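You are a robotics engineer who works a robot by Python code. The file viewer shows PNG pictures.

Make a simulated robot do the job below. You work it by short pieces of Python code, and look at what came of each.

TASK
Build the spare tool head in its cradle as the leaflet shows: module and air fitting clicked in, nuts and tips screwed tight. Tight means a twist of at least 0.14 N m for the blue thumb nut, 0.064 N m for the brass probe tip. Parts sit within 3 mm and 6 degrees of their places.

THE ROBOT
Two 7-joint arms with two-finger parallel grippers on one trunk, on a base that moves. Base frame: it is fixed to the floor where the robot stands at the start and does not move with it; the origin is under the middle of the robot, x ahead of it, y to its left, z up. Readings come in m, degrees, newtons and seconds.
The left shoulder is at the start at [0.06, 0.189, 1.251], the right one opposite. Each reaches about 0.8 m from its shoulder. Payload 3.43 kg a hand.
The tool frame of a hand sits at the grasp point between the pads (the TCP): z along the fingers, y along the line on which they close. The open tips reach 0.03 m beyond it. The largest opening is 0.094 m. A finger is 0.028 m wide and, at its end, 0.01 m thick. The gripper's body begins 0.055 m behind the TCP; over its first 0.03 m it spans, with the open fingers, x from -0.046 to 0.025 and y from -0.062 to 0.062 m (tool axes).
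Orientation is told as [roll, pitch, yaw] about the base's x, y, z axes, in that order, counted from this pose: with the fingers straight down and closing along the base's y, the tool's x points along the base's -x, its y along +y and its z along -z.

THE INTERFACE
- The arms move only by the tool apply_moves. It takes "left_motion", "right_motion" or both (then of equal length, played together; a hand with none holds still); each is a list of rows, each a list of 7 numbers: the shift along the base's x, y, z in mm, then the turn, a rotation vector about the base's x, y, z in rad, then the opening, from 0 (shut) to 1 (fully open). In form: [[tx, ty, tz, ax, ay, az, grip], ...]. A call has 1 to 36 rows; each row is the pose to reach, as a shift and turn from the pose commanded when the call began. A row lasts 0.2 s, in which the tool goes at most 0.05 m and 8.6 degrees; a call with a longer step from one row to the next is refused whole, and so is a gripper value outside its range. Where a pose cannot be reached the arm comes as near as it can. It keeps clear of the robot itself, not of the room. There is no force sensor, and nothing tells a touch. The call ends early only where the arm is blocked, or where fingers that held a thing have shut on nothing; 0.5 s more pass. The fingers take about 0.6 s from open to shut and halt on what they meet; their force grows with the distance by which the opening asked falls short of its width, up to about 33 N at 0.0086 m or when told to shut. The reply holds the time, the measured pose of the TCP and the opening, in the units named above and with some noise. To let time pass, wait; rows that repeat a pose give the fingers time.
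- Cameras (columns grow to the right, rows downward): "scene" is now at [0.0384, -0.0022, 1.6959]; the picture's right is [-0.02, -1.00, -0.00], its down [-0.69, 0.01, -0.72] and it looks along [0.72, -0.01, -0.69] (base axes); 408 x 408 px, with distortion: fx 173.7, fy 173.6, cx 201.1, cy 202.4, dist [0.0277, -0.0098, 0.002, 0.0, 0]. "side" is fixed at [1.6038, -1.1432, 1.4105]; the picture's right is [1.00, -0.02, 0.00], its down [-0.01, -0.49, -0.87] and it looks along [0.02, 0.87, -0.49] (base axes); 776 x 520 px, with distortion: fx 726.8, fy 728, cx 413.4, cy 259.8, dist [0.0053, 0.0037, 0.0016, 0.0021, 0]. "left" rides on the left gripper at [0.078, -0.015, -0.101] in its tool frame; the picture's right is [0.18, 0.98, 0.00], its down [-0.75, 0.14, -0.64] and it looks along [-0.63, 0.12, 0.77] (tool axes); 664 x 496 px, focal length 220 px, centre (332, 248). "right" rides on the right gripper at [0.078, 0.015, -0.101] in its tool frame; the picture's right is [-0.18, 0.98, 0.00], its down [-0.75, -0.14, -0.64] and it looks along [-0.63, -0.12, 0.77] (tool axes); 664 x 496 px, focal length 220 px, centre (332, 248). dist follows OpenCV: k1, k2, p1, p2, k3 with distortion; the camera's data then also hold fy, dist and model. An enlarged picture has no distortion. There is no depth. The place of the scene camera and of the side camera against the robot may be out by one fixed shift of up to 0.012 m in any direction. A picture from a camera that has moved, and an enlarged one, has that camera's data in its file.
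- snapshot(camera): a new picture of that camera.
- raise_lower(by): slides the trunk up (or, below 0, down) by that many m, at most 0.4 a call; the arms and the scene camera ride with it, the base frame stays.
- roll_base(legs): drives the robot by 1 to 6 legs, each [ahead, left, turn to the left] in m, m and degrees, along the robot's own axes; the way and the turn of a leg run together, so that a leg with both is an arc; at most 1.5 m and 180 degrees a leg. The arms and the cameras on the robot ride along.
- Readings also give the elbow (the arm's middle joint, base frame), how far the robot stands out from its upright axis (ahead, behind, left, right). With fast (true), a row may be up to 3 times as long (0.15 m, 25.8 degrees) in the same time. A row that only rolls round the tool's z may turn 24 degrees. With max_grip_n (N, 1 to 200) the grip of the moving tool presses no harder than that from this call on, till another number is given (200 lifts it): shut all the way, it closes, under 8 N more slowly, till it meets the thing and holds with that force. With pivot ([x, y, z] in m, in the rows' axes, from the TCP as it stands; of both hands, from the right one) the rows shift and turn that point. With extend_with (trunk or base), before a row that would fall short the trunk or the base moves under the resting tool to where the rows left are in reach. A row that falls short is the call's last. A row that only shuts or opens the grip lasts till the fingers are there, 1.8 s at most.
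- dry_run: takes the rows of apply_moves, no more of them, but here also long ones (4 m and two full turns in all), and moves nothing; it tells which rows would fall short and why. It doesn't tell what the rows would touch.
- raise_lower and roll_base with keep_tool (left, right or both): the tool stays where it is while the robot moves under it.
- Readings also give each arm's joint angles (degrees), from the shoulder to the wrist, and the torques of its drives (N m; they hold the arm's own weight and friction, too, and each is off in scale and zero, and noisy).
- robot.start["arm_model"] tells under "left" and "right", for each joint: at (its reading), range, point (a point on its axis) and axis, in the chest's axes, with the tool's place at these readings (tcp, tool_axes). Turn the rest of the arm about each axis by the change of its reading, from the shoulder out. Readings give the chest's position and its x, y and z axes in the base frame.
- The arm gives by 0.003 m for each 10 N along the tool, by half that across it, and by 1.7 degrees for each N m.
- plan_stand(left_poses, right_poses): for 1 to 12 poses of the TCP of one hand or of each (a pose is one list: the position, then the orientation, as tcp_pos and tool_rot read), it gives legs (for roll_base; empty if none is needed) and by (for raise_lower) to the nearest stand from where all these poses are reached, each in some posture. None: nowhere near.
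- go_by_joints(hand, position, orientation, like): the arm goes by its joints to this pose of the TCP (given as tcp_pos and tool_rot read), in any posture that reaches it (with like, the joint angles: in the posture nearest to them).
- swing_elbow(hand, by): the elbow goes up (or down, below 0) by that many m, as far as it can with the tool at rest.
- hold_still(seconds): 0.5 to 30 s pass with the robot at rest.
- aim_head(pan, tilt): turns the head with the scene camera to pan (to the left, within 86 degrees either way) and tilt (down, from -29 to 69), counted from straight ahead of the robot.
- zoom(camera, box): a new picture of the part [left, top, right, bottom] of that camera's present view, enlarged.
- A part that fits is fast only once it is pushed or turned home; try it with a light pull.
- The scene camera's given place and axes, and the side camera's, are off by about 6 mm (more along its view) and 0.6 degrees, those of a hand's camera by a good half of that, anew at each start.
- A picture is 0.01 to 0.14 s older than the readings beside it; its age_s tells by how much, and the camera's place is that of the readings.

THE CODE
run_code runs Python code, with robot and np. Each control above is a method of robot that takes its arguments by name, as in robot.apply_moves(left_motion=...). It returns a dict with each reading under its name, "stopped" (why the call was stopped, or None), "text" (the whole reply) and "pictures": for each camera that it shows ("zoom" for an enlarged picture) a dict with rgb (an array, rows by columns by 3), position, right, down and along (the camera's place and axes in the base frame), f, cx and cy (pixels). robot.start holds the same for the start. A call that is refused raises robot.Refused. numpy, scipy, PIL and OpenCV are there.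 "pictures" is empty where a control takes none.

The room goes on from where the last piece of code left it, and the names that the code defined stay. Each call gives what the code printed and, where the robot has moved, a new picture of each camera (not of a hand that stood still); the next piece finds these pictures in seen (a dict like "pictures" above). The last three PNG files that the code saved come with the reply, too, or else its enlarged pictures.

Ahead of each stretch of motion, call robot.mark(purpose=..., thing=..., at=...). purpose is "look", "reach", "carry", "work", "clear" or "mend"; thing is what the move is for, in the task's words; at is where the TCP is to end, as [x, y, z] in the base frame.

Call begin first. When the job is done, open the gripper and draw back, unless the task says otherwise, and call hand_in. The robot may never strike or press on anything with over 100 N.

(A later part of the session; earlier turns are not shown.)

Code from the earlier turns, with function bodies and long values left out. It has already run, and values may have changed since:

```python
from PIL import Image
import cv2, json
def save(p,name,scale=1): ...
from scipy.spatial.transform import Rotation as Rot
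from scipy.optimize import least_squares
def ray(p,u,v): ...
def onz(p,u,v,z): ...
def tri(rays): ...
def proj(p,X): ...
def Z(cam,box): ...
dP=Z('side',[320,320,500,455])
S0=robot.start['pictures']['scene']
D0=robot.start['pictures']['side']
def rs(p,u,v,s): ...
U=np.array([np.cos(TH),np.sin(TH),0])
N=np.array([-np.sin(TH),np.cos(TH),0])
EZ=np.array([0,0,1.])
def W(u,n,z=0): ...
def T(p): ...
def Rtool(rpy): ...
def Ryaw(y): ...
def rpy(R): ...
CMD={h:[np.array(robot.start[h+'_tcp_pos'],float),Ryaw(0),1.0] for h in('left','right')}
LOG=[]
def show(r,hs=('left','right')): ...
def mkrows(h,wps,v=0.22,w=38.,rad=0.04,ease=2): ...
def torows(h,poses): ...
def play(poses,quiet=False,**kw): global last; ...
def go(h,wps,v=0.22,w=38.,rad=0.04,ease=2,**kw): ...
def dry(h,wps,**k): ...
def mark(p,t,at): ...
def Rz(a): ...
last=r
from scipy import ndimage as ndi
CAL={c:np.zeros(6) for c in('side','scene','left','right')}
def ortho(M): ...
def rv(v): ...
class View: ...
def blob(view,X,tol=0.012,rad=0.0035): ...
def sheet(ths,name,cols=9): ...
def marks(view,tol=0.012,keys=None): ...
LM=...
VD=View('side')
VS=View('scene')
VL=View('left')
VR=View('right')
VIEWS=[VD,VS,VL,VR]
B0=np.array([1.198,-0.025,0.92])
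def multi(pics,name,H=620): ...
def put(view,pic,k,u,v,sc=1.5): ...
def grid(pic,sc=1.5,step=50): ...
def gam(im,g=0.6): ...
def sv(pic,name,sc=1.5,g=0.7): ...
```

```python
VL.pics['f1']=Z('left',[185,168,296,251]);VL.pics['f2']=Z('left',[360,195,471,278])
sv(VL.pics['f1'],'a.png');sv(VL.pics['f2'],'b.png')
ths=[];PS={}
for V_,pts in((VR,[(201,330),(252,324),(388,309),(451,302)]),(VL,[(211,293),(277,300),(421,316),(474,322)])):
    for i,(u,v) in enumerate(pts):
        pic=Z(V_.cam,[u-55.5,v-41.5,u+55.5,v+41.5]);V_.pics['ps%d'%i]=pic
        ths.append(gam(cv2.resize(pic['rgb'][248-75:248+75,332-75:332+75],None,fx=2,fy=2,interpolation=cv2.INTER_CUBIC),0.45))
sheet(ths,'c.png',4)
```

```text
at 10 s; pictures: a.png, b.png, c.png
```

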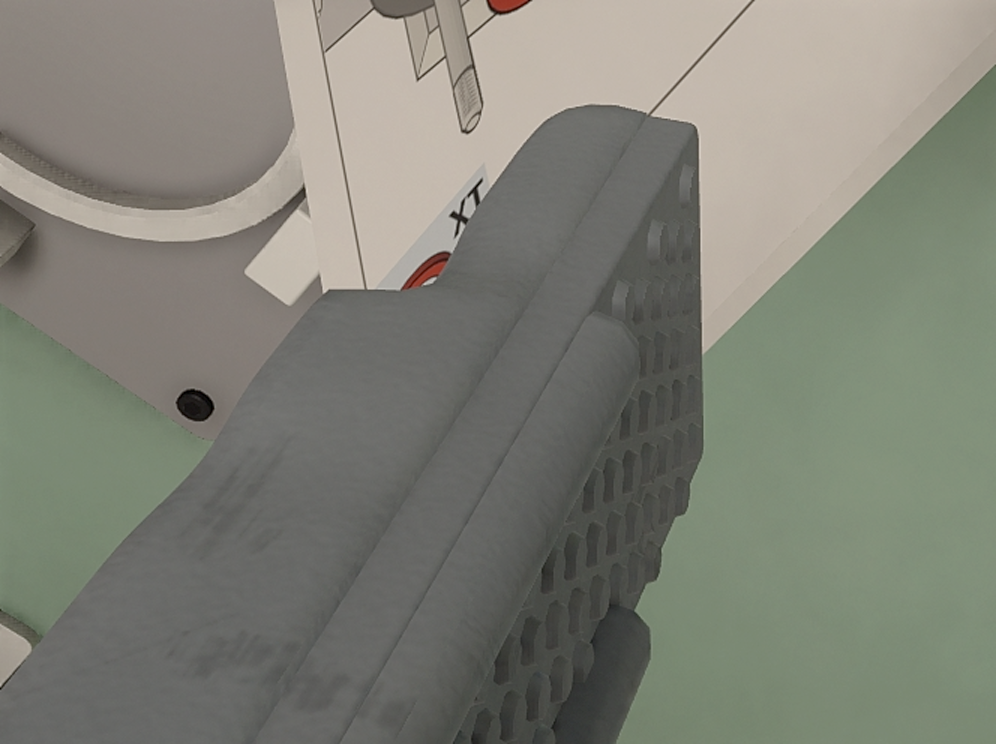

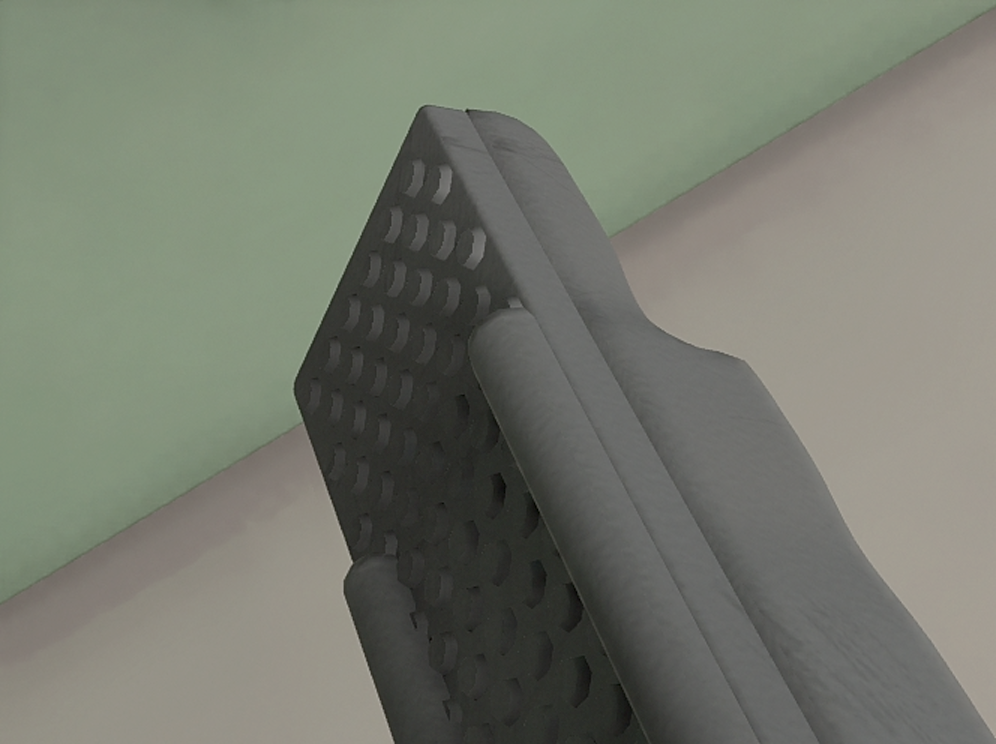

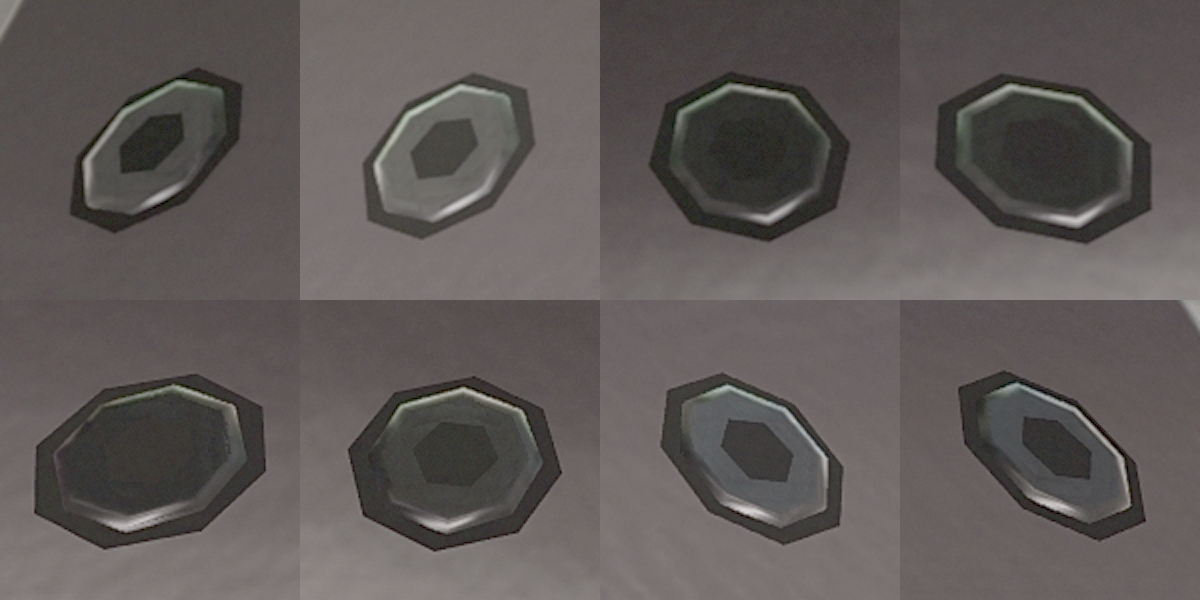

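```python
def camintool(rd,pic,h):
    Rt=Rtool(rd[h+'_tool_rot']);return Rt.T@(np.array(pic['position'])-rd[h+'_tcp_pos']),Rt.T@ortho(np.c_[pic['right'],pic['down'],pic['along']])
for h,V_ in(('left',VL),('right',VR)):
    for rd,pic in((robot.start,robot.start['pictures'][h]),(last,V_.base),(last,last['pictures'].get(h,V_.base))):
        t,R=camintool(rd,pic,h);print(h,t,R[:,0],R[:,2])
AM=robot.start['arm_model']
def fk(h,q,rd):
    m=AM[h];R=np.eye(3);t=np.zeros(3)
    for a,p,dq in zip(m['axis'],m['point'],np.radians(np.array(q)-m['at'])):
        a=np.array(a);a=a/np.linalg.norm(a);Rj=rv(a*dq);t=t+R@(np.array(p)-Rj@p);R=R@Rj
    C=ortho(np.array(rd['chest axes']).T)
    return np.array(rd['chest position'])+C@(R@m['tcp']+t),C@R@ortho(np.array(m['tool_axes']).T)
for rd in(robot.start,LOG[0][1],last):
    for h in('left','right'):
        p,R=fk(h,rd[h+'_joint angles'],rd);print(h,(p-rd[h+'_tcp_pos'])*1e3,rpy(R)-rd[h+'_tool_rot'])
```

```text
left [ 0.0788 -0.0145 -0.1006] [ 0.1826  0.9832 -0.    ] [-0.6324  0.1175  0.7657]
left [ 0.0769 -0.0137 -0.0996] [ 0.1858  0.9826 -0.0029] [-0.6332  0.122   0.7643]
left [ 0.0769 -0.0137 -0.0996] [ 0.1858  0.9826 -0.0029] [-0.6332  0.122   0.7643]
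right [ 0.0776  0.0141 -0.101 ] [-0.1852  0.9827  0.0001] [-0.6333 -0.1194  0.7646]
right [ 0.0756  0.0158 -0.1009] [-0.1846  0.9828 -0.0015] [-0.6312 -0.1174  0.7667]
right [ 0.0756  0.0158 -0.1009] [-0.1846  0.9828 -0.0015] [-0.6312 -0.1174  0.7667]
left [-1.9822  0.2562  0.6166] [-0.0051 -0.1836 -0.0078]
right [-1.6354  0.3295  1.0759] [-0.0064 -0.2008 -0.0028]
left [-3.3753 -0.1916 -0.4778] [ 0.0892 -0.0845 -0.152 ]
right [-1.6512  0.5056  1.2099] [ 0.0025 -0.1069 -0.0028]
left [-1.3787 -1.9437  1.8145] [ 0.2681 -0.1964  0.1001]
right [-1.4068  0.1911  1.3695] [ 0.0685 -0.1373  0.0497]
at 10 s; pictures: none, as the robot has not moved
```

```python
def nomcam(s):
    a=np.arcsin(0.184);t=np.radians(40)
    al=np.array([-np.sin(t)*np.cos(a),s*np.sin(t)*np.sin(a),np.cos(t)]);ri=np.array([s*np.sin(a),np.cos(a),0])
    return np.array([0.078,-s*0.0146,-0.101]),np.c_[ri,np.cross(al,ri),al]
NOM={'left':nomcam(1),'right':nomcam(-1)}
def toolpose(V,d=None):
    p,R=V.pose(np.zeros(6),d);t,Rn=NOM[V.cam];Rt=R@Rn.T;return p-Rt@t,Rt
for V_,pts in((VR,[(156,150),(149.5,155.5),(149.5,156),(143.5,158)]),(VL,[(150.5,161.5),(155,163.5),(152.5,158.5),(152,156)])):
    for i,(a,b) in enumerate(pts): put(V_,'ps%d'%i,'@s%d'%i,a+514,b+346,2)
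for V_,pts in((VR,[(594,126),(714,396),(281,130),(277,461)]),(VL,[(697,124),(704,456),(423,104),(293,388)])):
    for i,(a,b) in enumerate(pts): put(V_,'f%d'%(1+i//2),'@t%d'%i,a,b)
SELF={V_.cam:{k:V_.obs.pop(k) for k in list(V_.obs) if k[0]=='@'} for V_ in(VL,VR)}
def xyof(V,pic,u,v,sc=1.5): return V.xy(V.pics[pic] if isinstance(pic,str) else pic,[(u+.5)/sc-.5,(v+.5)/sc-.5])
CROSS=[(VD,VR,k,xyof(VD,'rh',*uv)) for k,uv in {'@t2':(276,604),'@t3':(355,547),'@t0':(785,693),'@s3':(242,92),'@s2':(340,105),'@s1':(584,138),'@s0':(687,152)}.items()]
G=np.array([0.02,0.044,0.024,-0.066,0.013,0.0475,0.030])
def gpt(k,g):
    i=int(k[2])
    if k[1]=='s':return np.array([g[0],[-g[1],-g[2],g[2],g[1]][i],g[3]])
    return np.array([g[4]*(1,-1)[i%2],g[5]*(-1,1)[i//2],g[6]])
SIG={'side':0.00015,'scene':0.0004,'left':0.0006,'right':0.0006}
def BA(verbose=True):
    global G
    cams=list(CAL);cnt={}
    for V in VIEWS:
        for k in V.obs:cnt[k]=cnt.get(k,0)+1
    keys=[k for k in cnt if cnt[k]>1]
    for k in keys:
        if k not in LM:LM[k]=tri([V.rayn(V.obs[k]) for V in VIEWS if k in V.obs])[0]
    x0=np.r_[np.ravel([CAL[c] for c in cams]),np.ravel([V.d for V in VIEWS]),np.ravel([LM[k] for k in keys]),G]
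    nv=len(VIEWS)
    def un(x):
        return dict(zip(cams,x[:24].reshape(4,6))),x[24:24+6*nv].reshape(-1,6),dict(zip(keys,x[24+6*nv:-7].reshape(-1,3))),x[-7:]
    def res(x,rep=False):
        cal,ds,lm,g=un(x);R=[];info=[]
        ps={id(V):V.pose(cal[V.cam],d) for V,d in zip(VIEWS,ds)};dd={id(V):d for V,d in zip(VIEWS,ds)}
        for V,d in zip(VIEWS,ds):
            ks=[k for k in V.obs if k in lm]
            if ks:
                xy,z=V.nrm(np.array([lm[k] for k in ks]),ps[id(V)]);o=np.array([V.obs[k] for k in ks])
                e=(xy-o)/(SIG[V.cam]*(1+0.5*(o*o).sum(1)))[:,None];R.append(e.ravel())
                if rep:info.append((V.cam,{k:round(float(np.linalg.norm(a)),1) for k,a in zip(ks,e)}))
            R.append(d/(np.r_[[0.0006]*3,[0.0015]*3] if V.cam!='side' else 1e-6))
        for c in cams:R.append(cal[c]/(np.r_[[0.003]*3,[0.006]*3] if c in NOM else np.r_[[0.01]*3,[0.012]*3]))
        for c in SELF:
            t,Rn=NOM[c];p=t+Rn@cal[c][:3];Rc=Rn@rv(cal[c][3:]);Y=(np.array([gpt(k,g) for k in SELF[c]])-p)@Rc
            e=(Y[:,:2]/Y[:,2:]-np.array(list(SELF[c].values())))/0.0012;R.append(e.ravel())
            if rep:info.append((c+' self',np.round(np.linalg.norm(e,axis=1),1)))
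        for Va,Vh,k,o in CROSS:
            p,Rt=toolpose(Vh,dd[id(Vh)]);e=(Va.nrm(p+Rt@gpt(k,g),ps[id(Va)])[0][0]-o)/0.0003;R.append(e)
            if rep and np.linalg.norm(e)>1.5:info.append((k,e))
        R.append((g[4:]-[0.013,0.0475,0.030])/[0.002,0.001,0.0007])
        zs=np.array([lm[k][2] for k in('cFL','cFR','cBL','cBR') if k in lm]);R.append((zs-zs.mean())/0.00005)
        for a,b in(('rL','rR'),('sFL','sBR'),('bs1','bs2')):
            if a in lm and b in lm:R.append([(lm[a][2]-lm[b][2])/0.0001])
        return info if rep else np.concatenate(R)
    s=least_squares(res,x0,x_scale=1e-3,loss='soft_l1',f_scale=2,max_nfev=25)
    cal,ds,lm,G=un(s.x);CAL.update(cal);LM.update(lm)
    for V,d in zip(VIEWS,ds):V.d=d
    if verbose:
        for i in res(s.x,True):print(*i)
        for c in cams:print(c,np.round(CAL[c][:3]*1e3,2),np.round(np.degrees(CAL[c][3:]),2))
        for V in VIEWS[1:]:print(' view',V.cam,np.round(V.R0@V.d[:3]*1e3,2),np.round(np.degrees(V.R0@V.d[3:]),2))
        for k in keys:print(k,np.round(T(LM[k])*1e3,2))
        print('G',G*1e3)
BA()
```

```text
side {'cFL': 0.6, 'cFR': 2.2, 'cBL': 2.1, 'cBR': 0.7, 'sFL': 0.7, 'rL': 1.0, 'bc': 0.5, 'bs1': 0.4}
scene {'cFL': 0.9, 'cFR': 0.6, 'cBL': 0.3, 'cBR': 1.0, 'sFL': 1.4, 'rL': 0.9}
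left {'bc': 1.8, 'bs1': 1.0, 'cFR': 6.3, 'cBR': 2.2, 'sFL': 7.5}
right {'cBL': 2.6, 'cBR': 0.8, 'rL': 0.8, 'bc': 1.6, 'bs1': 0.4}
left self [5.1 3.2 0.7 0.9 3.1 2.5 2.  1.8]
right self [1.  0.3 0.8 1.  0.5 1.9 0.7 5.6]
@s0 [-1.5521  0.056 ]
side [ 0.6  -1.6  -0.51] [-0.12  0.17  0.02]
scene [-1.43  3.71  3.89] [-0.14 -0.28 -0.16]
left [-1.16  3.81 -4.31] [-0.18 -0.18  0.06]
right [ 0.25  0.82 -8.  ] [ 0.24 -0.2   0.2 ]
 view scene [ 0.07  0.36 -0.81] [-0.05  0.08  0.22]
 view left [-7.46 -6.19 11.96] [-0.44 -0.17 -0.18]
 view right [ -1.2  -12.58   7.95] [-0.16 -0.03 -0.25]
cFL [1342.15  191.52  874.68]
cFR [1501.53  193.14  874.71]
cBL [1340.93  321.05  874.67]
cBR [1500.27  322.66  874.7 ]
sFL [1625.74  172.96  871.17]
rL [1543.19  446.49  879.69]
bc [1085.51  508.75  887.93]
bs1 [1109.92  527.65  955.6 ]
G [ 24.8883  38.8902  21.3216 -69.4196  13.7629  47.6244  24.5041]
at 10 s; pictures: none, as the robot has not moved
```

```python
for V_ in(VL,VR):
    print({a:b for a,b in V_.base.items() if a!='rgb'})
    for k in('body','f1'):print(k,{a:b for a,b in V_.pics[k].items() if a!='rgb'},V_.pics[k]['rgb'].shape)
for V_ in VIEWS:
    print(V_.cam,{k:np.round(proj(V_.base,V_.p0+V_.R0@np.r_[xy,1])[0],1) for k,xy in V_.obs.items()})
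for c in CAL:CAL[c]=np.zeros(6)
for V_ in VIEWS:V_.d=np.zeros(6)
import itertools
for k in('cBR','cBL','cFR','rL','bc','sFL'):
    for A,B in itertools.combinations(VIEWS,2):
        if k in A.obs and k in B.obs:
            x,e=tri([A.rayn(A.obs[k]),B.rayn(B.obs[k])]);print(k,A.cam,B.cam,np.round(T(x)*1e3,1),round(e[0]*2e3,1))
```

```text
{'position': array([ 1.1329, -0.18  ,  1.301 ]), 'right': array([-0.3989,  0.917 ,  0.0009]), 'down': array([0.7003, 0.304 , 0.6459]), 'along': array([ 0.592 ,  0.2582, -0.7634]), 'f': 220.0, 'cx': 332.0, 'cy': 248.0, 'age_s': 0.038}
body {'position': array([ 1.1329, -0.18  ,  1.301 ]), 'right': array([-0.3989,  0.917 ,  0.0009]), 'down': array([0.7003, 0.304 , 0.6459]), 'along': array([ 0.592 ,  0.2582, -0.7634]), 'f': 1144.6, 'cx': -27.1, 'cy': 723.4, 'age_s': 0.038} (496, 664, 3)
f1 {'position': array([ 1.1329, -0.18  ,  1.301 ]), 'right': array([-0.3989,  0.917 ,  0.0009]), 'down': array([0.7003, 0.304 , 0.6459]), 'along': array([ 0.592 ,  0.2582, -0.7634]), 'f': 1314.5, 'cx': 878.8, 'cy': 478.1, 'age_s': 0.038} (496, 664, 3)
{'position': array([ 1.4905, -0.3902,  1.1778]), 'right': array([-0.8277,  0.5611, -0.0006]), 'down': array([0.4305, 0.6355, 0.6409]), 'along': array([ 0.36  ,  0.5302, -0.7676]), 'f': 220.0, 'cx': 332.0, 'cy': 248.0, 'age_s': 0.021}
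body {'position': array([ 1.4905, -0.3902,  1.1778]), 'right': array([-0.8277,  0.5611, -0.0006]), 'down': array([0.4305, 0.6355, 0.6409]), 'along': array([ 0.36  ,  0.5302, -0.7676]), 'f': 1327.8, 'cx': -1340.1, 'cy': 501.5, 'age_s': 0.021} (496, 664, 3)
f1 {'position': array([ 1.4905, -0.3902,  1.1778]), 'right': array([-0.8277,  0.5611, -0.0006]), 'down': array([0.4305, 0.6355, 0.6409]), 'along': array([ 0.36  ,  0.5302, -0.7676]), 'f': 1314.5, 'cx': 819.0, 'cy': 286.8, 'age_s': 0.021} (496, 664, 3)
side {'cFL': array([149.6, 343.9]), 'cFR': array([257.6, 376.5]), 'cBL': array([214.1, 292.8]), 'cBR': array([314.2, 318.8]), 'sFL': array([342.9, 420.2]), 'sBR': array([469.8, 362.1]), 'rL': array([385.5, 277.9]), 'rR': array([639.5, 336. ]), 'bc': array([160.4, 199.1]), 'bs1': array([172.9, 160.3])}
scene {'cFL': array([208.6, 309.7]), 'cFR': array([247.8, 310.6]), 'cBL': array([208.3, 277.6]), 'cBR': array([242.7, 278.3]), 'sFL': array([279.8, 318. ]), 'rL': array([247.6, 253.6])}
left {'bc': array([406.2, 156.1]), 'bs1': array([408.5, 186.8]), 'bs2': array([426.2, 150.1]), 'cFR': array([146.5, 171.7]), 'cBR': array([206.6, 213.1]), 'sFL': array([116.6, 200.3])}
right {'cBL': array([487.9,  88.5]), 'cBR': array([352.2, 114.6]), 'rL': array([333.6, 208.3]), 'bc': array([633.8, 204.5]), 'bs1': array([656.5, 243.5])}
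cBR side scene [1504.   319.1  882.2] 10.3
cBR side left [1488.7  335.8  864.7] 2.3
cBR side right [1492.2  337.4  864.6] 9.4
cBR scene left [1515.8  339.6  838.4] 5.9
cBR scene right [1502.6  331.4  879.6] 16.9
cBR left right [1495.4  338.9  859.1] 4.3
cBL side scene [1344.7  319.2  880.4] 11.1
cBL side right [1330.3  335.9  861.2] 12.6
cBL scene right [1346.1  332.1  873. ] 9.4
cFR side scene [1504.8  190.6  881. ] 8.1
cFR side left [1490.1  206.3  863.5] 5.1
cFR scene left [1515.2  203.3  840.3] 4.6
rL side scene [1547.   441.6  888.2] 12.0
rL side right [1535.2  459.4  872.5] 5.1
rL scene right [1530.2  407.6  962.1] 6.1
bc side left [1082.3  509.7  889.4] 5.4
bc side right [1065.3  527.5  872.3] 12.0
bc left right [1083.6  519.1  877.4] 3.0
sFL side scene [1628.3  169.7  878. ] 7.3
sFL side left [1615.4  187.2  857.2] 3.2
sFL scene left [1646.5  182.   833.4] 3.6
at 10 s; pictures: none, as the robot has not moved
```

```python
_ls=least_squares
class _S:pass
def gn(res,x0,it=8,eps=1e-7,**k):
    x=np.array(x0,float)
    for _ in range(it):
        r0=res(x);J=np.empty((len(r0),len(x)))
        for i in range(len(x)):
            y=x.copy();y[i]+=eps;J[:,i]=(res(y)-r0)/eps
        w=1/np.sqrt(np.maximum(1,np.abs(r0)/2.5)) if _>1 else np.ones(len(r0))
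        dx=np.linalg.lstsq(J*w[:,None],-r0*w,rcond=None)[0];x+=dx
        if _>2 and np.abs(dx).max()<5e-6:break
    s=_S();s.x=x;s.J=J;s.r=res(x);return s
least_squares=gn
BA()
```

```text
side {'cFL': 0.1, 'cFR': 0.1, 'cBL': 0.2, 'cBR': 0.0, 'sFL': 0.1, 'rL': 0.3, 'bc': 0.6, 'bs1': 0.7}
scene {'cFL': 0.2, 'cFR': 0.2, 'cBL': 0.1, 'cBR': 0.3, 'sFL': 0.2, 'rL': 0.1}
left {'bc': 1.0, 'bs1': 0.9, 'cFR': 0.4, 'cBR': 0.3, 'sFL': 0.4}
right {'cBL': 0.3, 'cBR': 0.0, 'rL': 0.5, 'bc': 0.4, 'bs1': 0.6}
left self [0.2 0.1 0.1 0.1 0.5 0.2 0.4 0.6]
right self [0.5 0.3 0.4 0.4 1.1 1.5 1.  5. ]
side [ 2.37  5.83 13.68] [-0.    0.14  0.11]
scene [-3.72  6.37 19.66] [-0.09 -0.72 -0.27]
left [-1.33  0.66 -0.59] [-0.08 -0.    0.13]
right [ 0.33 -2.36 -4.49] [ 0.34 -0.19  0.14]
 view scene [ 0.    0.04 -0.07] [0.   0.   0.01]
 view left [-0.22 -0.27  0.24] [-0.07  0.03 -0.02]
 view right [ 0.21  0.2  -0.13] [ 0.02 -0.05 -0.04]
cFL [1336.37  203.42  860.55]
cFR [1496.46  205.2   860.54]
cBL [1335.12  333.36  860.54]
cBR [1495.22  335.16  860.55]
sFL [1620.79  185.54  855.65]
rL [1537.94  460.44  864.68]
bc [1084.52  516.53  878.56]
bs1 [1109.5   534.59  946.21]
G [ 24.5038  39.3805  21.5964 -64.1648  13.8378  47.8701  30.0021]
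at 10 s; pictures: none, as the robot has not moved
```

```python
SELF['right'].pop('@t3');BA(False)
def circ(c,r,a0=0,a1=360,n=48,R=None):
    a=np.radians(np.linspace(a0,a1,n,endpoint=(a1-a0)<360));e=np.c_[np.cos(a),np.sin(a),0*a];t=np.c_[-np.sin(a),np.cos(a),0*a]
    if R is not None:e=e@R.T;t=t@R.T
    return np.array(c)+r*e,t
def azim(c,cam,R=None):
    d=cam-np.array(c)
    if R is not None:d=R.T@d
    return np.degrees(np.arctan2(d[1],d[0]))
def near(c,r,cam,span=80,n=24,R=None):a=azim(c,cam,R);return circ(c,r,a-span,a+span,n,R)
def far(c,r,cam,span=80,n=24,R=None):a=azim(c,cam,R)+180;return circ(c,r,a-span,a+span,n,R)
def seg(a,b,n=12,m=0.12):
    a=np.array(a);b=np.array(b);s=np.linspace(m,1-m,n)[:,None];return a+s*(b-a),np.tile((b-a)/np.linalg.norm(b-a),(n,1))
def cyl(a,b,r,cam,n=12,sides=(1,-1),m=0.05):
    a=np.array(a);b=np.array(b);ax=(b-a)/np.linalg.norm(b-a);d=cam-a;d=d-ax*(d@ax);L=np.linalg.norm(d);d=d/L;e=np.cross(ax,d);c=r/L
    return cat(*[seg(a+r*(c*d+s*np.sqrt(1-c*c)*e),b+r*(c*d+s*np.sqrt(1-c*c)*e),n,m) for s in sides])
def cat(*cs):return np.vstack([c[0] for c in cs]),np.vstack([c[1] for c in cs])
OV=[]
def efit(model,x0,vps,search=(12,6,3,2),sig=None,th=2.0,ov=True,size=480):
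    """x in mm/deg; model(x,cam,i)->(points,tangents); sig: prior sigmas"""
    x0=np.array(x0,float);x=x0.copy();sig=np.full(len(x),50.) if sig is None else np.array(sig,float)
    ims=[ndi.gaussian_filter(np.sqrt(p['rgb'].astype(float)*255),(0.8,0.8,0)) for V,p in vps];cams=[V.pose()[0] for V,p in vps]
    for S in search:
        D=[]
        for i,((V,p),im) in enumerate(zip(vps,ims)):
            P,Tn=model(x,cams[i],i);uv=V.px(p,P);t=V.px(p,P+1e-5*Tn)-uv;t/=np.linalg.norm(t,axis=1)[:,None];nr=np.c_[-t[:,1],t[:,0]]
            s=np.arange(-S-1,S+1.01,0.25);Q=uv[:,None]+s[None,:,None]*nr[:,None]
            pr=np.stack([ndi.map_coordinates(im[...,c],[Q[...,1],Q[...,0]],order=1,mode='nearest') for c in range(3)],-1)
            g=np.linalg.norm(ndi.gaussian_filter1d(pr,2,axis=1,order=1),axis=2)*4
            pk=(g>=np.roll(g,1,1))&(g>=np.roll(g,-1,1))&(np.abs(s)<=S)
            sc=np.where(pk,np.sqrt(g),0)*np.exp(-0.5*(s/S)**2);j=sc.argmax(1);ii=np.arange(len(j))
            ok=(sc[ii,j]>0)&(g[ii,j]>th)&(uv[:,0]>2)&(uv[:,1]>2)&(uv[:,0]<im.shape[1]-3)&(uv[:,1]<im.shape[0]-3)
            D.append((Q[ii,j],nr,ok))
        def res(x):return np.concatenate([((V.px(p,model(x,cams[i],i)[0])-q)*nr).sum(1)[ok] for i,((V,p),(q,nr,ok)) in enumerate(zip(vps,D))])
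        for it in range(6):
            r0=res(x);J=np.stack([(res(x+1e-3*e)-r0)/1e-3 for e in np.eye(len(x))],1);c=max(0.6,S/(1.5+it));w=1/np.sqrt(1+(r0/c)**2)/0.7
            x=x+np.linalg.lstsq(np.vstack([J*w[:,None],np.diag(1/sig)]),np.r_[-r0*w,(x0-x)/sig],rcond=None)[0]
    r0=res(x);print('fit',np.round(x,2),'med',round(float(np.median(np.abs(r0))),2),'in',int((np.abs(r0)<1).sum()),'/',sum(len(d[2]) for d in D))
    if ov:
        for i,(V,p) in enumerate(vps):OV.append(overlay(V,p,model(x,cams[i],i)[0],size))
    return x
def overlay(V,p,P,size=480,pad=1.35):
    uv=V.px(p,P);c=(uv.max(0)+uv.min(0))/2;sc=size/(np.ptp(uv,axis=0).max()*pad+10)
    A=np.array([[sc,0,size/2-sc*c[0]],[0,sc,size/2-sc*c[1]]]);im=gam(cv2.warpAffine(p['rgb'],A,(size,size),flags=cv2.INTER_CUBIC),0.65)
    for q in uv*sc+A[:,2]:cv2.circle(im,(int(q[0]*16),int(q[1]*16)),20,(255,0,255),-1,cv2.LINE_AA,4)
    return im
def flush(name='a.png',cols=3):sheet(OV,name,cols);OV.clear()
def Wm(u,n,z):return W(u/1e3,n/1e3,z/1e3)
def Tm(p):return np.round(T(np.array(p))*1e3,2)
RT=np.c_[U,N,EZ]
C0=Wm(1415.8,269.3,867)
vps=[(V,V.zoom(C0,0.14,'ring')) for V in(VD,VS,VR)]+[(VL,VL.pics['cr'])]
x=efit(lambda x,c,i:circ(Wm(*x[:3]),x[3]/1e3,n=72),[1415.8,269.3,867,51.5],vps)
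C1=Wm(1666,285,877)
vps=[(V,V.zoom(C1,0.12,'cov')) for V in(VD,VR)]
print(Tm(tri([VD.rayn(VD.xy(dP,[660/1.5,210/1.5])),VR.rayn(VR.xy(VR.base,[207,110]))])[0]))
x=efit(lambda x,c,i:cat(far(Wm(*x[:3]),x[3]/1e3,c),near(Wm(x[0],x[1],x[4]),x[3]/1e3,c)),[1666,285,877,45.5,870],vps,search=(20,10,5,2))
flush()
```

```text
fit [1415.75  269.48  868.01   51.87] med 0.27 in 220 / 288
[1665.39  301.82  875.19]
fit [1665.94  294.32  883.58   38.97  856.03] med 0.68 in 28 / 96
at 10 s; pictures: a.png
```

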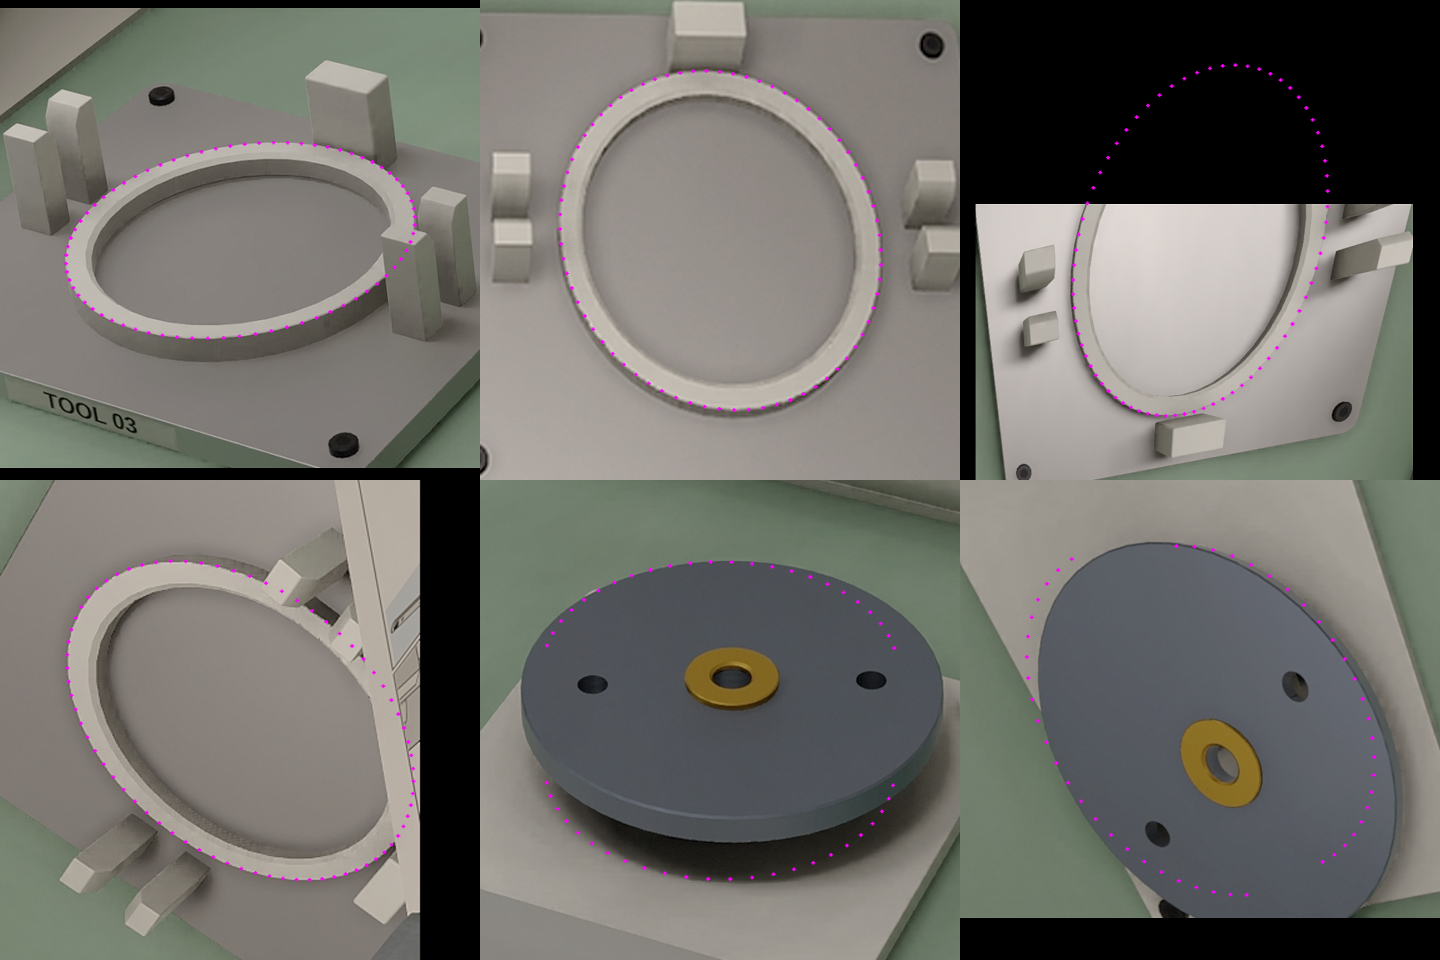

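```python
C1=Wm(1665.4,301.8,874)
vps=[(V,V.zoom(C1,0.13,'cov')) for V in(VD,VR)]
def dirv(a):return W(np.cos(np.radians(a)),np.sin(np.radians(a)))
def covm(x,c,i):
    C=Wm(*x[:3]);d=dirv(x[5])*x[6]/1e3
    return cat(far(C-EZ*0.0005,x[3]/1e3,c),near(Wm(x[0],x[1],x[4]),x[3]/1e3,c),circ(C+d,x[7]/1e3,n=12),circ(C-d,x[7]/1e3,n=12))
COV=efit(covm,[1665.4,301.8,874,45.5,867,26,30,3.3],vps,search=(10,5,3,2))
def bodm(x,c,i):
    C=Wm(*x[:3]);d=dirv(x[5])
    return cat(far(C,x[3]/1e3,c),near(Wm(x[0],x[1],x[4]),x[6]/1e3,c),*[cyl(C+s*d*x[10]/1e3,C+s*d*x[10]/1e3+EZ*0.05,x[7]/1e3,c) for s in(1,-1)],*[cyl(Wm(x[0],x[1],x[8])+s*d*0.047,Wm(x[0],x[1],x[8])+s*d*0.075,x[9]/1e3,c) for s in(1,-1)])
vps=[(V,V.pics['body']) for V in(VD,VR,VL)]
BOD=efit(bodm,[1084.5,516.5,882,45,849.5,36,43,3,873,4,30.5],vps,search=(10,5,3,2))
flush()
```

```text
fit [1665.45  301.98  873.46   46.92  866.81   25.56   30.99    3.34] med 0.06 in 137 / 144
fit [1084.84  516.42  881.79   46.66  849.68   36.65   43.08    2.92  873.72
    2.52   31.03] med 0.47 in 238 / 432
at 10 s; pictures: a.png
```

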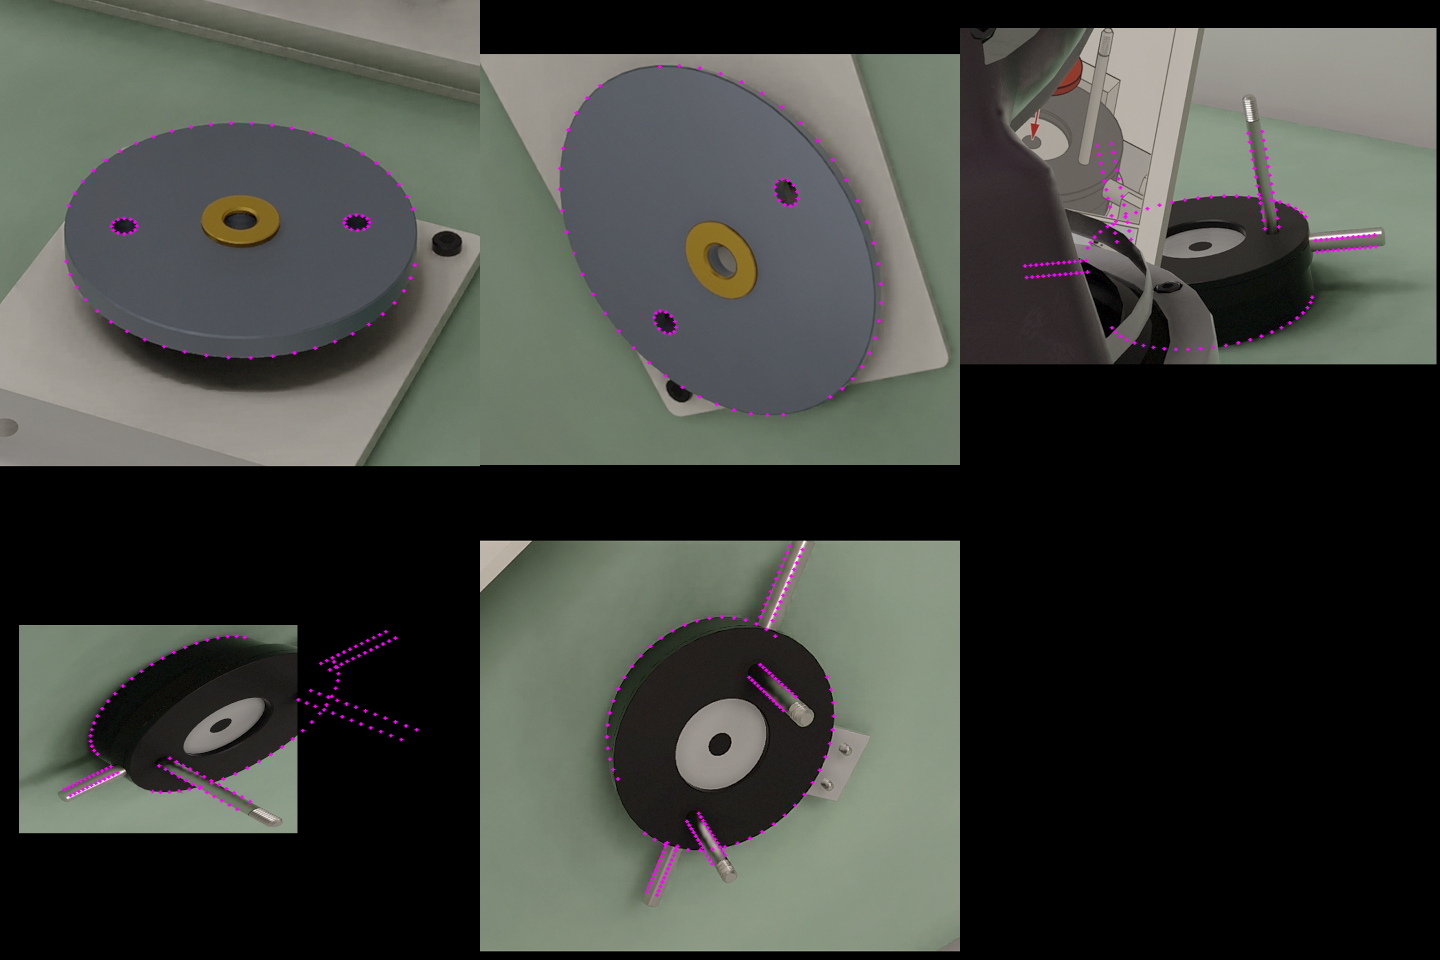

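```python
for h,V_ in(('left',VL),('right',VR)):
    p,R=toolpose(V_);print(h,Tm(p),rpy(R),Tm(last[h+'_tcp_pos']),last[h+'_tool_rot'])
    CMD[h][0]=(p+last[h+'_tcp_pos'])/2;CMD[h][1]=Rtool((rpy(R)+last[h+'_tool_rot'])/2)
def YT(a):return Ryaw(64.5+a)   # yaw counted from the bench's normal
Pg=Wm(1084.7,516.4,926);yb=36.4-180
wps=[(Wm(1092,500,1165),YT(-95),None),(Wm(1084.7,516.4,1010),YT(yb),None),(Pg,YT(yb),None)]
dry('left',wps,v=0.16)
```

```text
left [1152.26  385.19 1200.59] [ 0.046  -0.1905 12.8793] [1152.15  383.69 1201.5 ] [-0.1, -0.1, 12.8]
right [1525.39  367.87 1076.44] [-0.0423  0.1227 66.4534] [1526.6   365.41 1076.8 ] [-0.1, 0.1, 66.5]
17 rows
left hand would fall short: row 3, 4, 5, 6, 7, 8, 9, 10 (row 3: joint 3, 6 at its end (1 is at the shoulder); short by 0.024 m and 7.0 degrees; another posture of the arm reaches the last pose; with extend_with the robot looks for a place from which the rows are in reach)
at 10 s; pictures: scene, side
```

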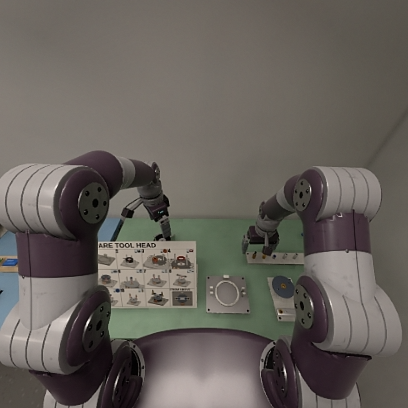

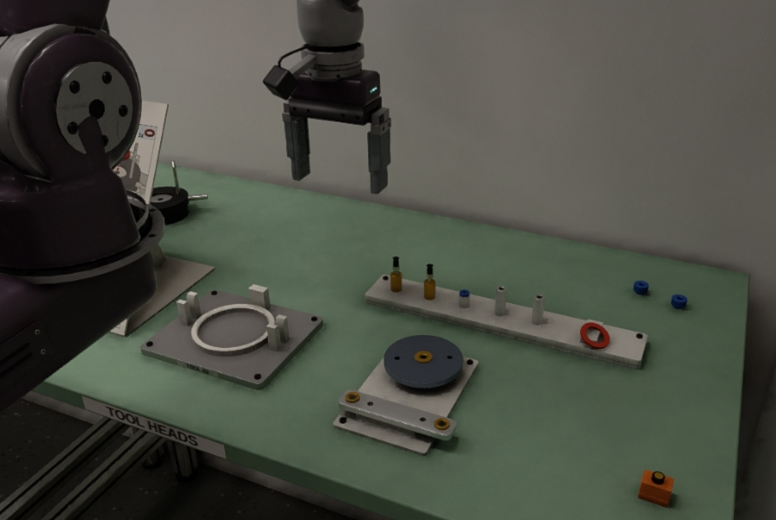

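```python
def planar(r_,z_,chest=1.25):
    m=AM['left'];P=np.array(m['point']);q0=np.array(m['at'])
    pl=lambda p:np.array([np.hypot(*(p[:2]-P[1,:2])),p[2]-P[1,2]])
    a,b,c=pl(P[2]),pl(P[3])-pl(P[2]),pl(P[5])-pl(P[3])
    wz=np.array([r_,z_+0.205-chest]);out=[]
    def rot(v,d):d=np.radians(d);return np.array([v[0]*np.cos(d)+v[1]*np.sin(d),-v[0]*np.sin(d)+v[1]*np.cos(d)])
    ang=lambda v:np.degrees(np.arctan2(v[0],v[1]))
    la,lb=np.linalg.norm(a),np.linalg.norm(b)
    for q6 in np.arange(-60,55.1,0.5):
        e=wz-rot(c,-(q6-q0[5]));L=np.linalg.norm(e)
        if L>la+lb or L<0.05:continue
        for s in(1,-1):
            A=ang(e)-s*np.degrees(np.arccos((la*la+L*L-lb*lb)/(2*la*L)));d2=A-ang(a);d23=ang(e-rot(a,d2))-ang(b)
            q2,q3,q4=q0[1]+d2,q0[2]+d23-d2,q0[3]-(q6-q0[5])-d23
            if -18<q2<155 and -26<q3<95 and 2<q4<147:out.append((q2,q3,q4,q6))
    return out
for z_ in(0.88,0.92,0.96,1.0,1.04,1.08,1.12,1.16,1.2):
    ok=[r_ for r_ in np.arange(0.1,0.62,0.005) if planar(r_,z_)];print(z_,round(min(ok),3),round(max(ok),3))
def shoulder(h):return np.array(last['chest position'])+ortho(np.array(last['chest axes']).T)@AM[h]['point'][1]
print(Tm(shoulder('left')),Tm(shoulder('right')))
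LT=tri([VD.rayn(VD.xy(D0,[167,104])),VL.rayn(VL.xy(VL.pics['cr'],[984/1.5,528/1.5]))])[0];print('leaflet corner',Tm(LT))
print(Tm(tri([VD.rayn(VD.xy(D0,[167,104])),VS.rayn(VS.xy(S0,[195.5,241]))])[0]))
lean=rv(U*np.radians(10))
wps=[(Wm(1098,490,1135),lean@YT(-95),None),(Wm(1084.7,516.4,1010),YT(yb),None),(Pg,YT(yb),None)]
dry('left',wps,v=0.16)
```

```text
0.88 0.1 0.56
0.92 0.1 0.56
0.96 0.1 0.56
1.0 0.1 0.55
1.04 0.105 0.535
1.08 0.14 0.515
1.12 0.155 0.49
1.16 0.17 0.45
1.2 0.17 0.395
[1128.47  -10.75 1250.56] [1505.93    2.77 1250.71]
leaflet corner [1271.33  346.5  1104.77]
[1281.04  362.46 1113.25]
17 rows
every row is in reach
at 10 s; pictures: scene, side
```

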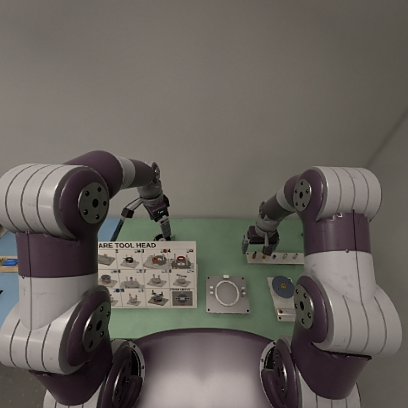

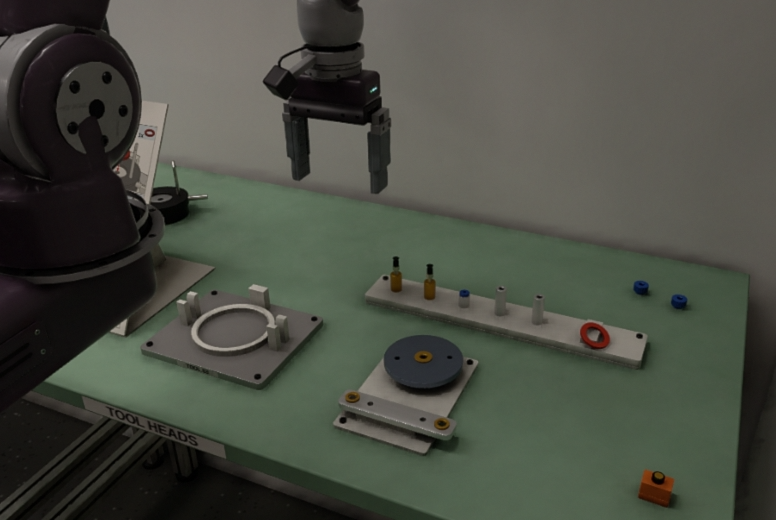

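```python
mark('reach','tool head body',Pg)
r=go('left',wps,v=0.16)
V1=View('left');sv(V1.zoom(Wm(1084.7,516.4,900),0.16,'b'),'a.png');print(Tm(toolpose(V1)[0]),rpy(toolpose(V1)[1]),Tm(CMD['left'][0]),rpy(CMD['left'][1]),r['right_tcp_pos'])
def tbox(a,b,n=6):return seg(a,b,n,0)
P=bodm(BOD,V1.pose()[0],0)[0];OV.append(overlay(V1,V1.pics['b'],P,700,1.1));flush('a.png')
```

```text
t 14.6 stopped None base [1.1659, -0.6236, 66.7] chest [1.1658, -0.6224, 1.2508]
left [ 1.2015 -0.0034  0.926 ] [-0.1, 0.1, -79.0] w 0.0941 err mm [ 0.1 -2.5  0. ] 
   q [2.8, 69.2, 9.8, 57.1, -0.1, 43.7, -148.1] tq [0.39, -18.43, -10.76, -2.55, -0.02, 0.1, -0.06]
[1084.73  515.89  925.  ] [ -0.0755   0.2791 -78.8689] [1084.7  516.4  926. ] [  0.    0.  -79.1] [1.5357, -0.3247, 1.0772]
at 15 s; pictures: scene, left, side, a.png
```

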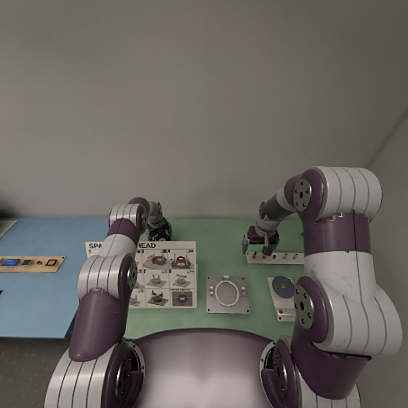

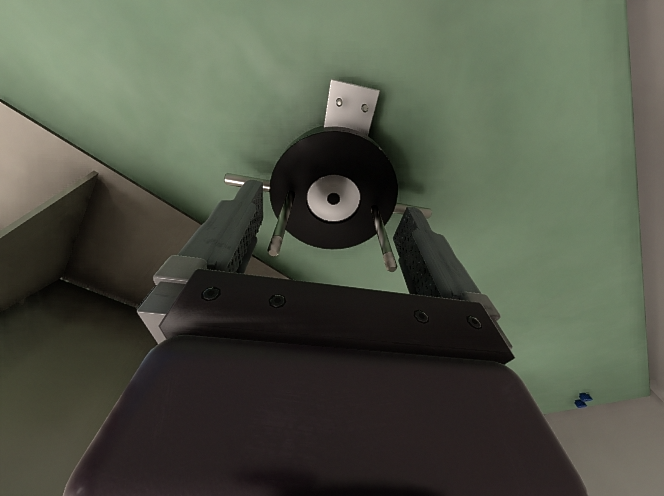

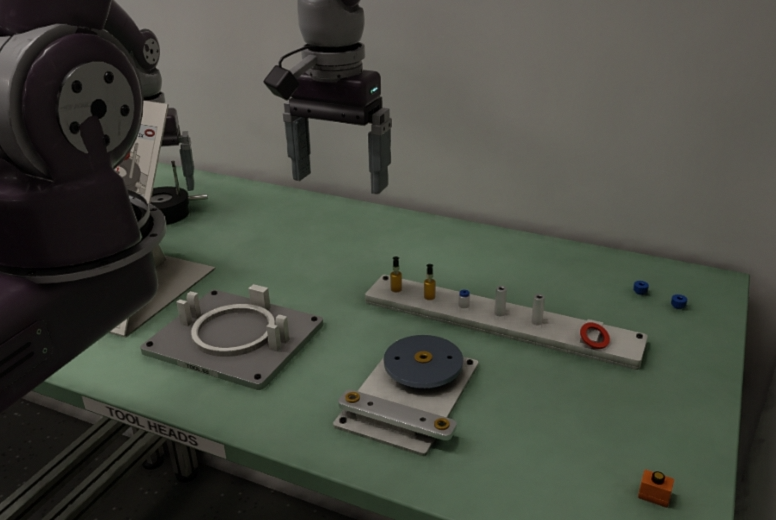

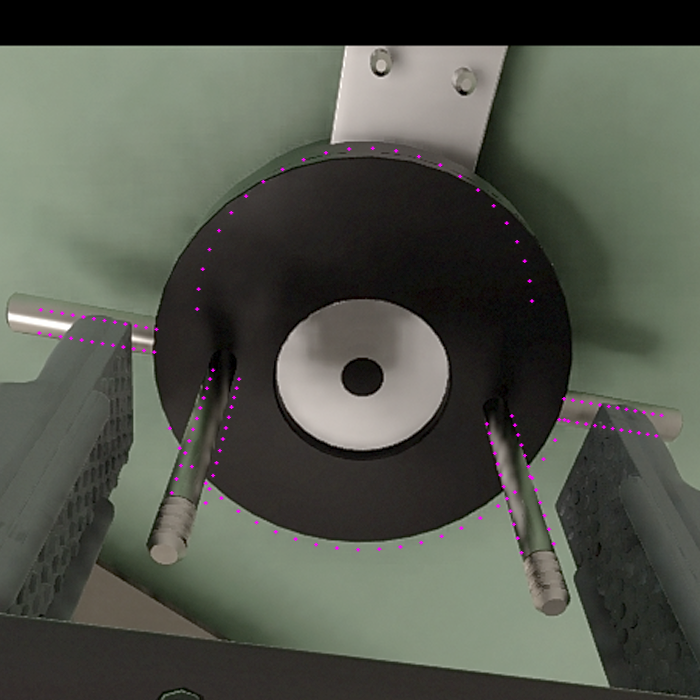

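```python
sv(V1.zoom(Wm(1084.7,516.4,890),0.20,'b'),'b.png',2)
VR1=View('right');VS1=View('scene');sheet(marks(VR1,0.005)+marks(VS1,0.005),'a.png')
for A,B in((VR,VR1),(VS,VS1)):
    print(A.cam,(B.p0-A.p0)*1e3,np.degrees(Rot.from_matrix(B.R0@A.R0.T).as_rotvec()),{k:np.round((B.obs[k]-A.obs[k])*A.nrm(LM[k])[1]*1e3,2) for k in A.obs if k in B.obs})
sv(VD.zoom(Wm(1110,535,940),0.1,'lh'),'c.png',2)
```

```text
right [ 0.   0.1 -1.1] [-0.0238  0.0827  0.0545] {'cBL': array([ 0.65, -0.8 ]), 'cBR': array([ 0.26, -0.74]), 'rL': array([ 0.2 , -0.32])}
scene [ 1.3  1.4 -0.1] [-0.051   0.0504 -0.0125] {'cFL': array([-0.26,  0.76]), 'cFR': array([-0.15,  0.78]), 'cBL': array([0.15, 0.88]), 'cBR': array([0.22, 0.8 ]), 'sFL': array([0.31, 0.93]), 'rL': array([0.25, 0.36])}
at 15 s; pictures: b.png, a.png, c.png
```

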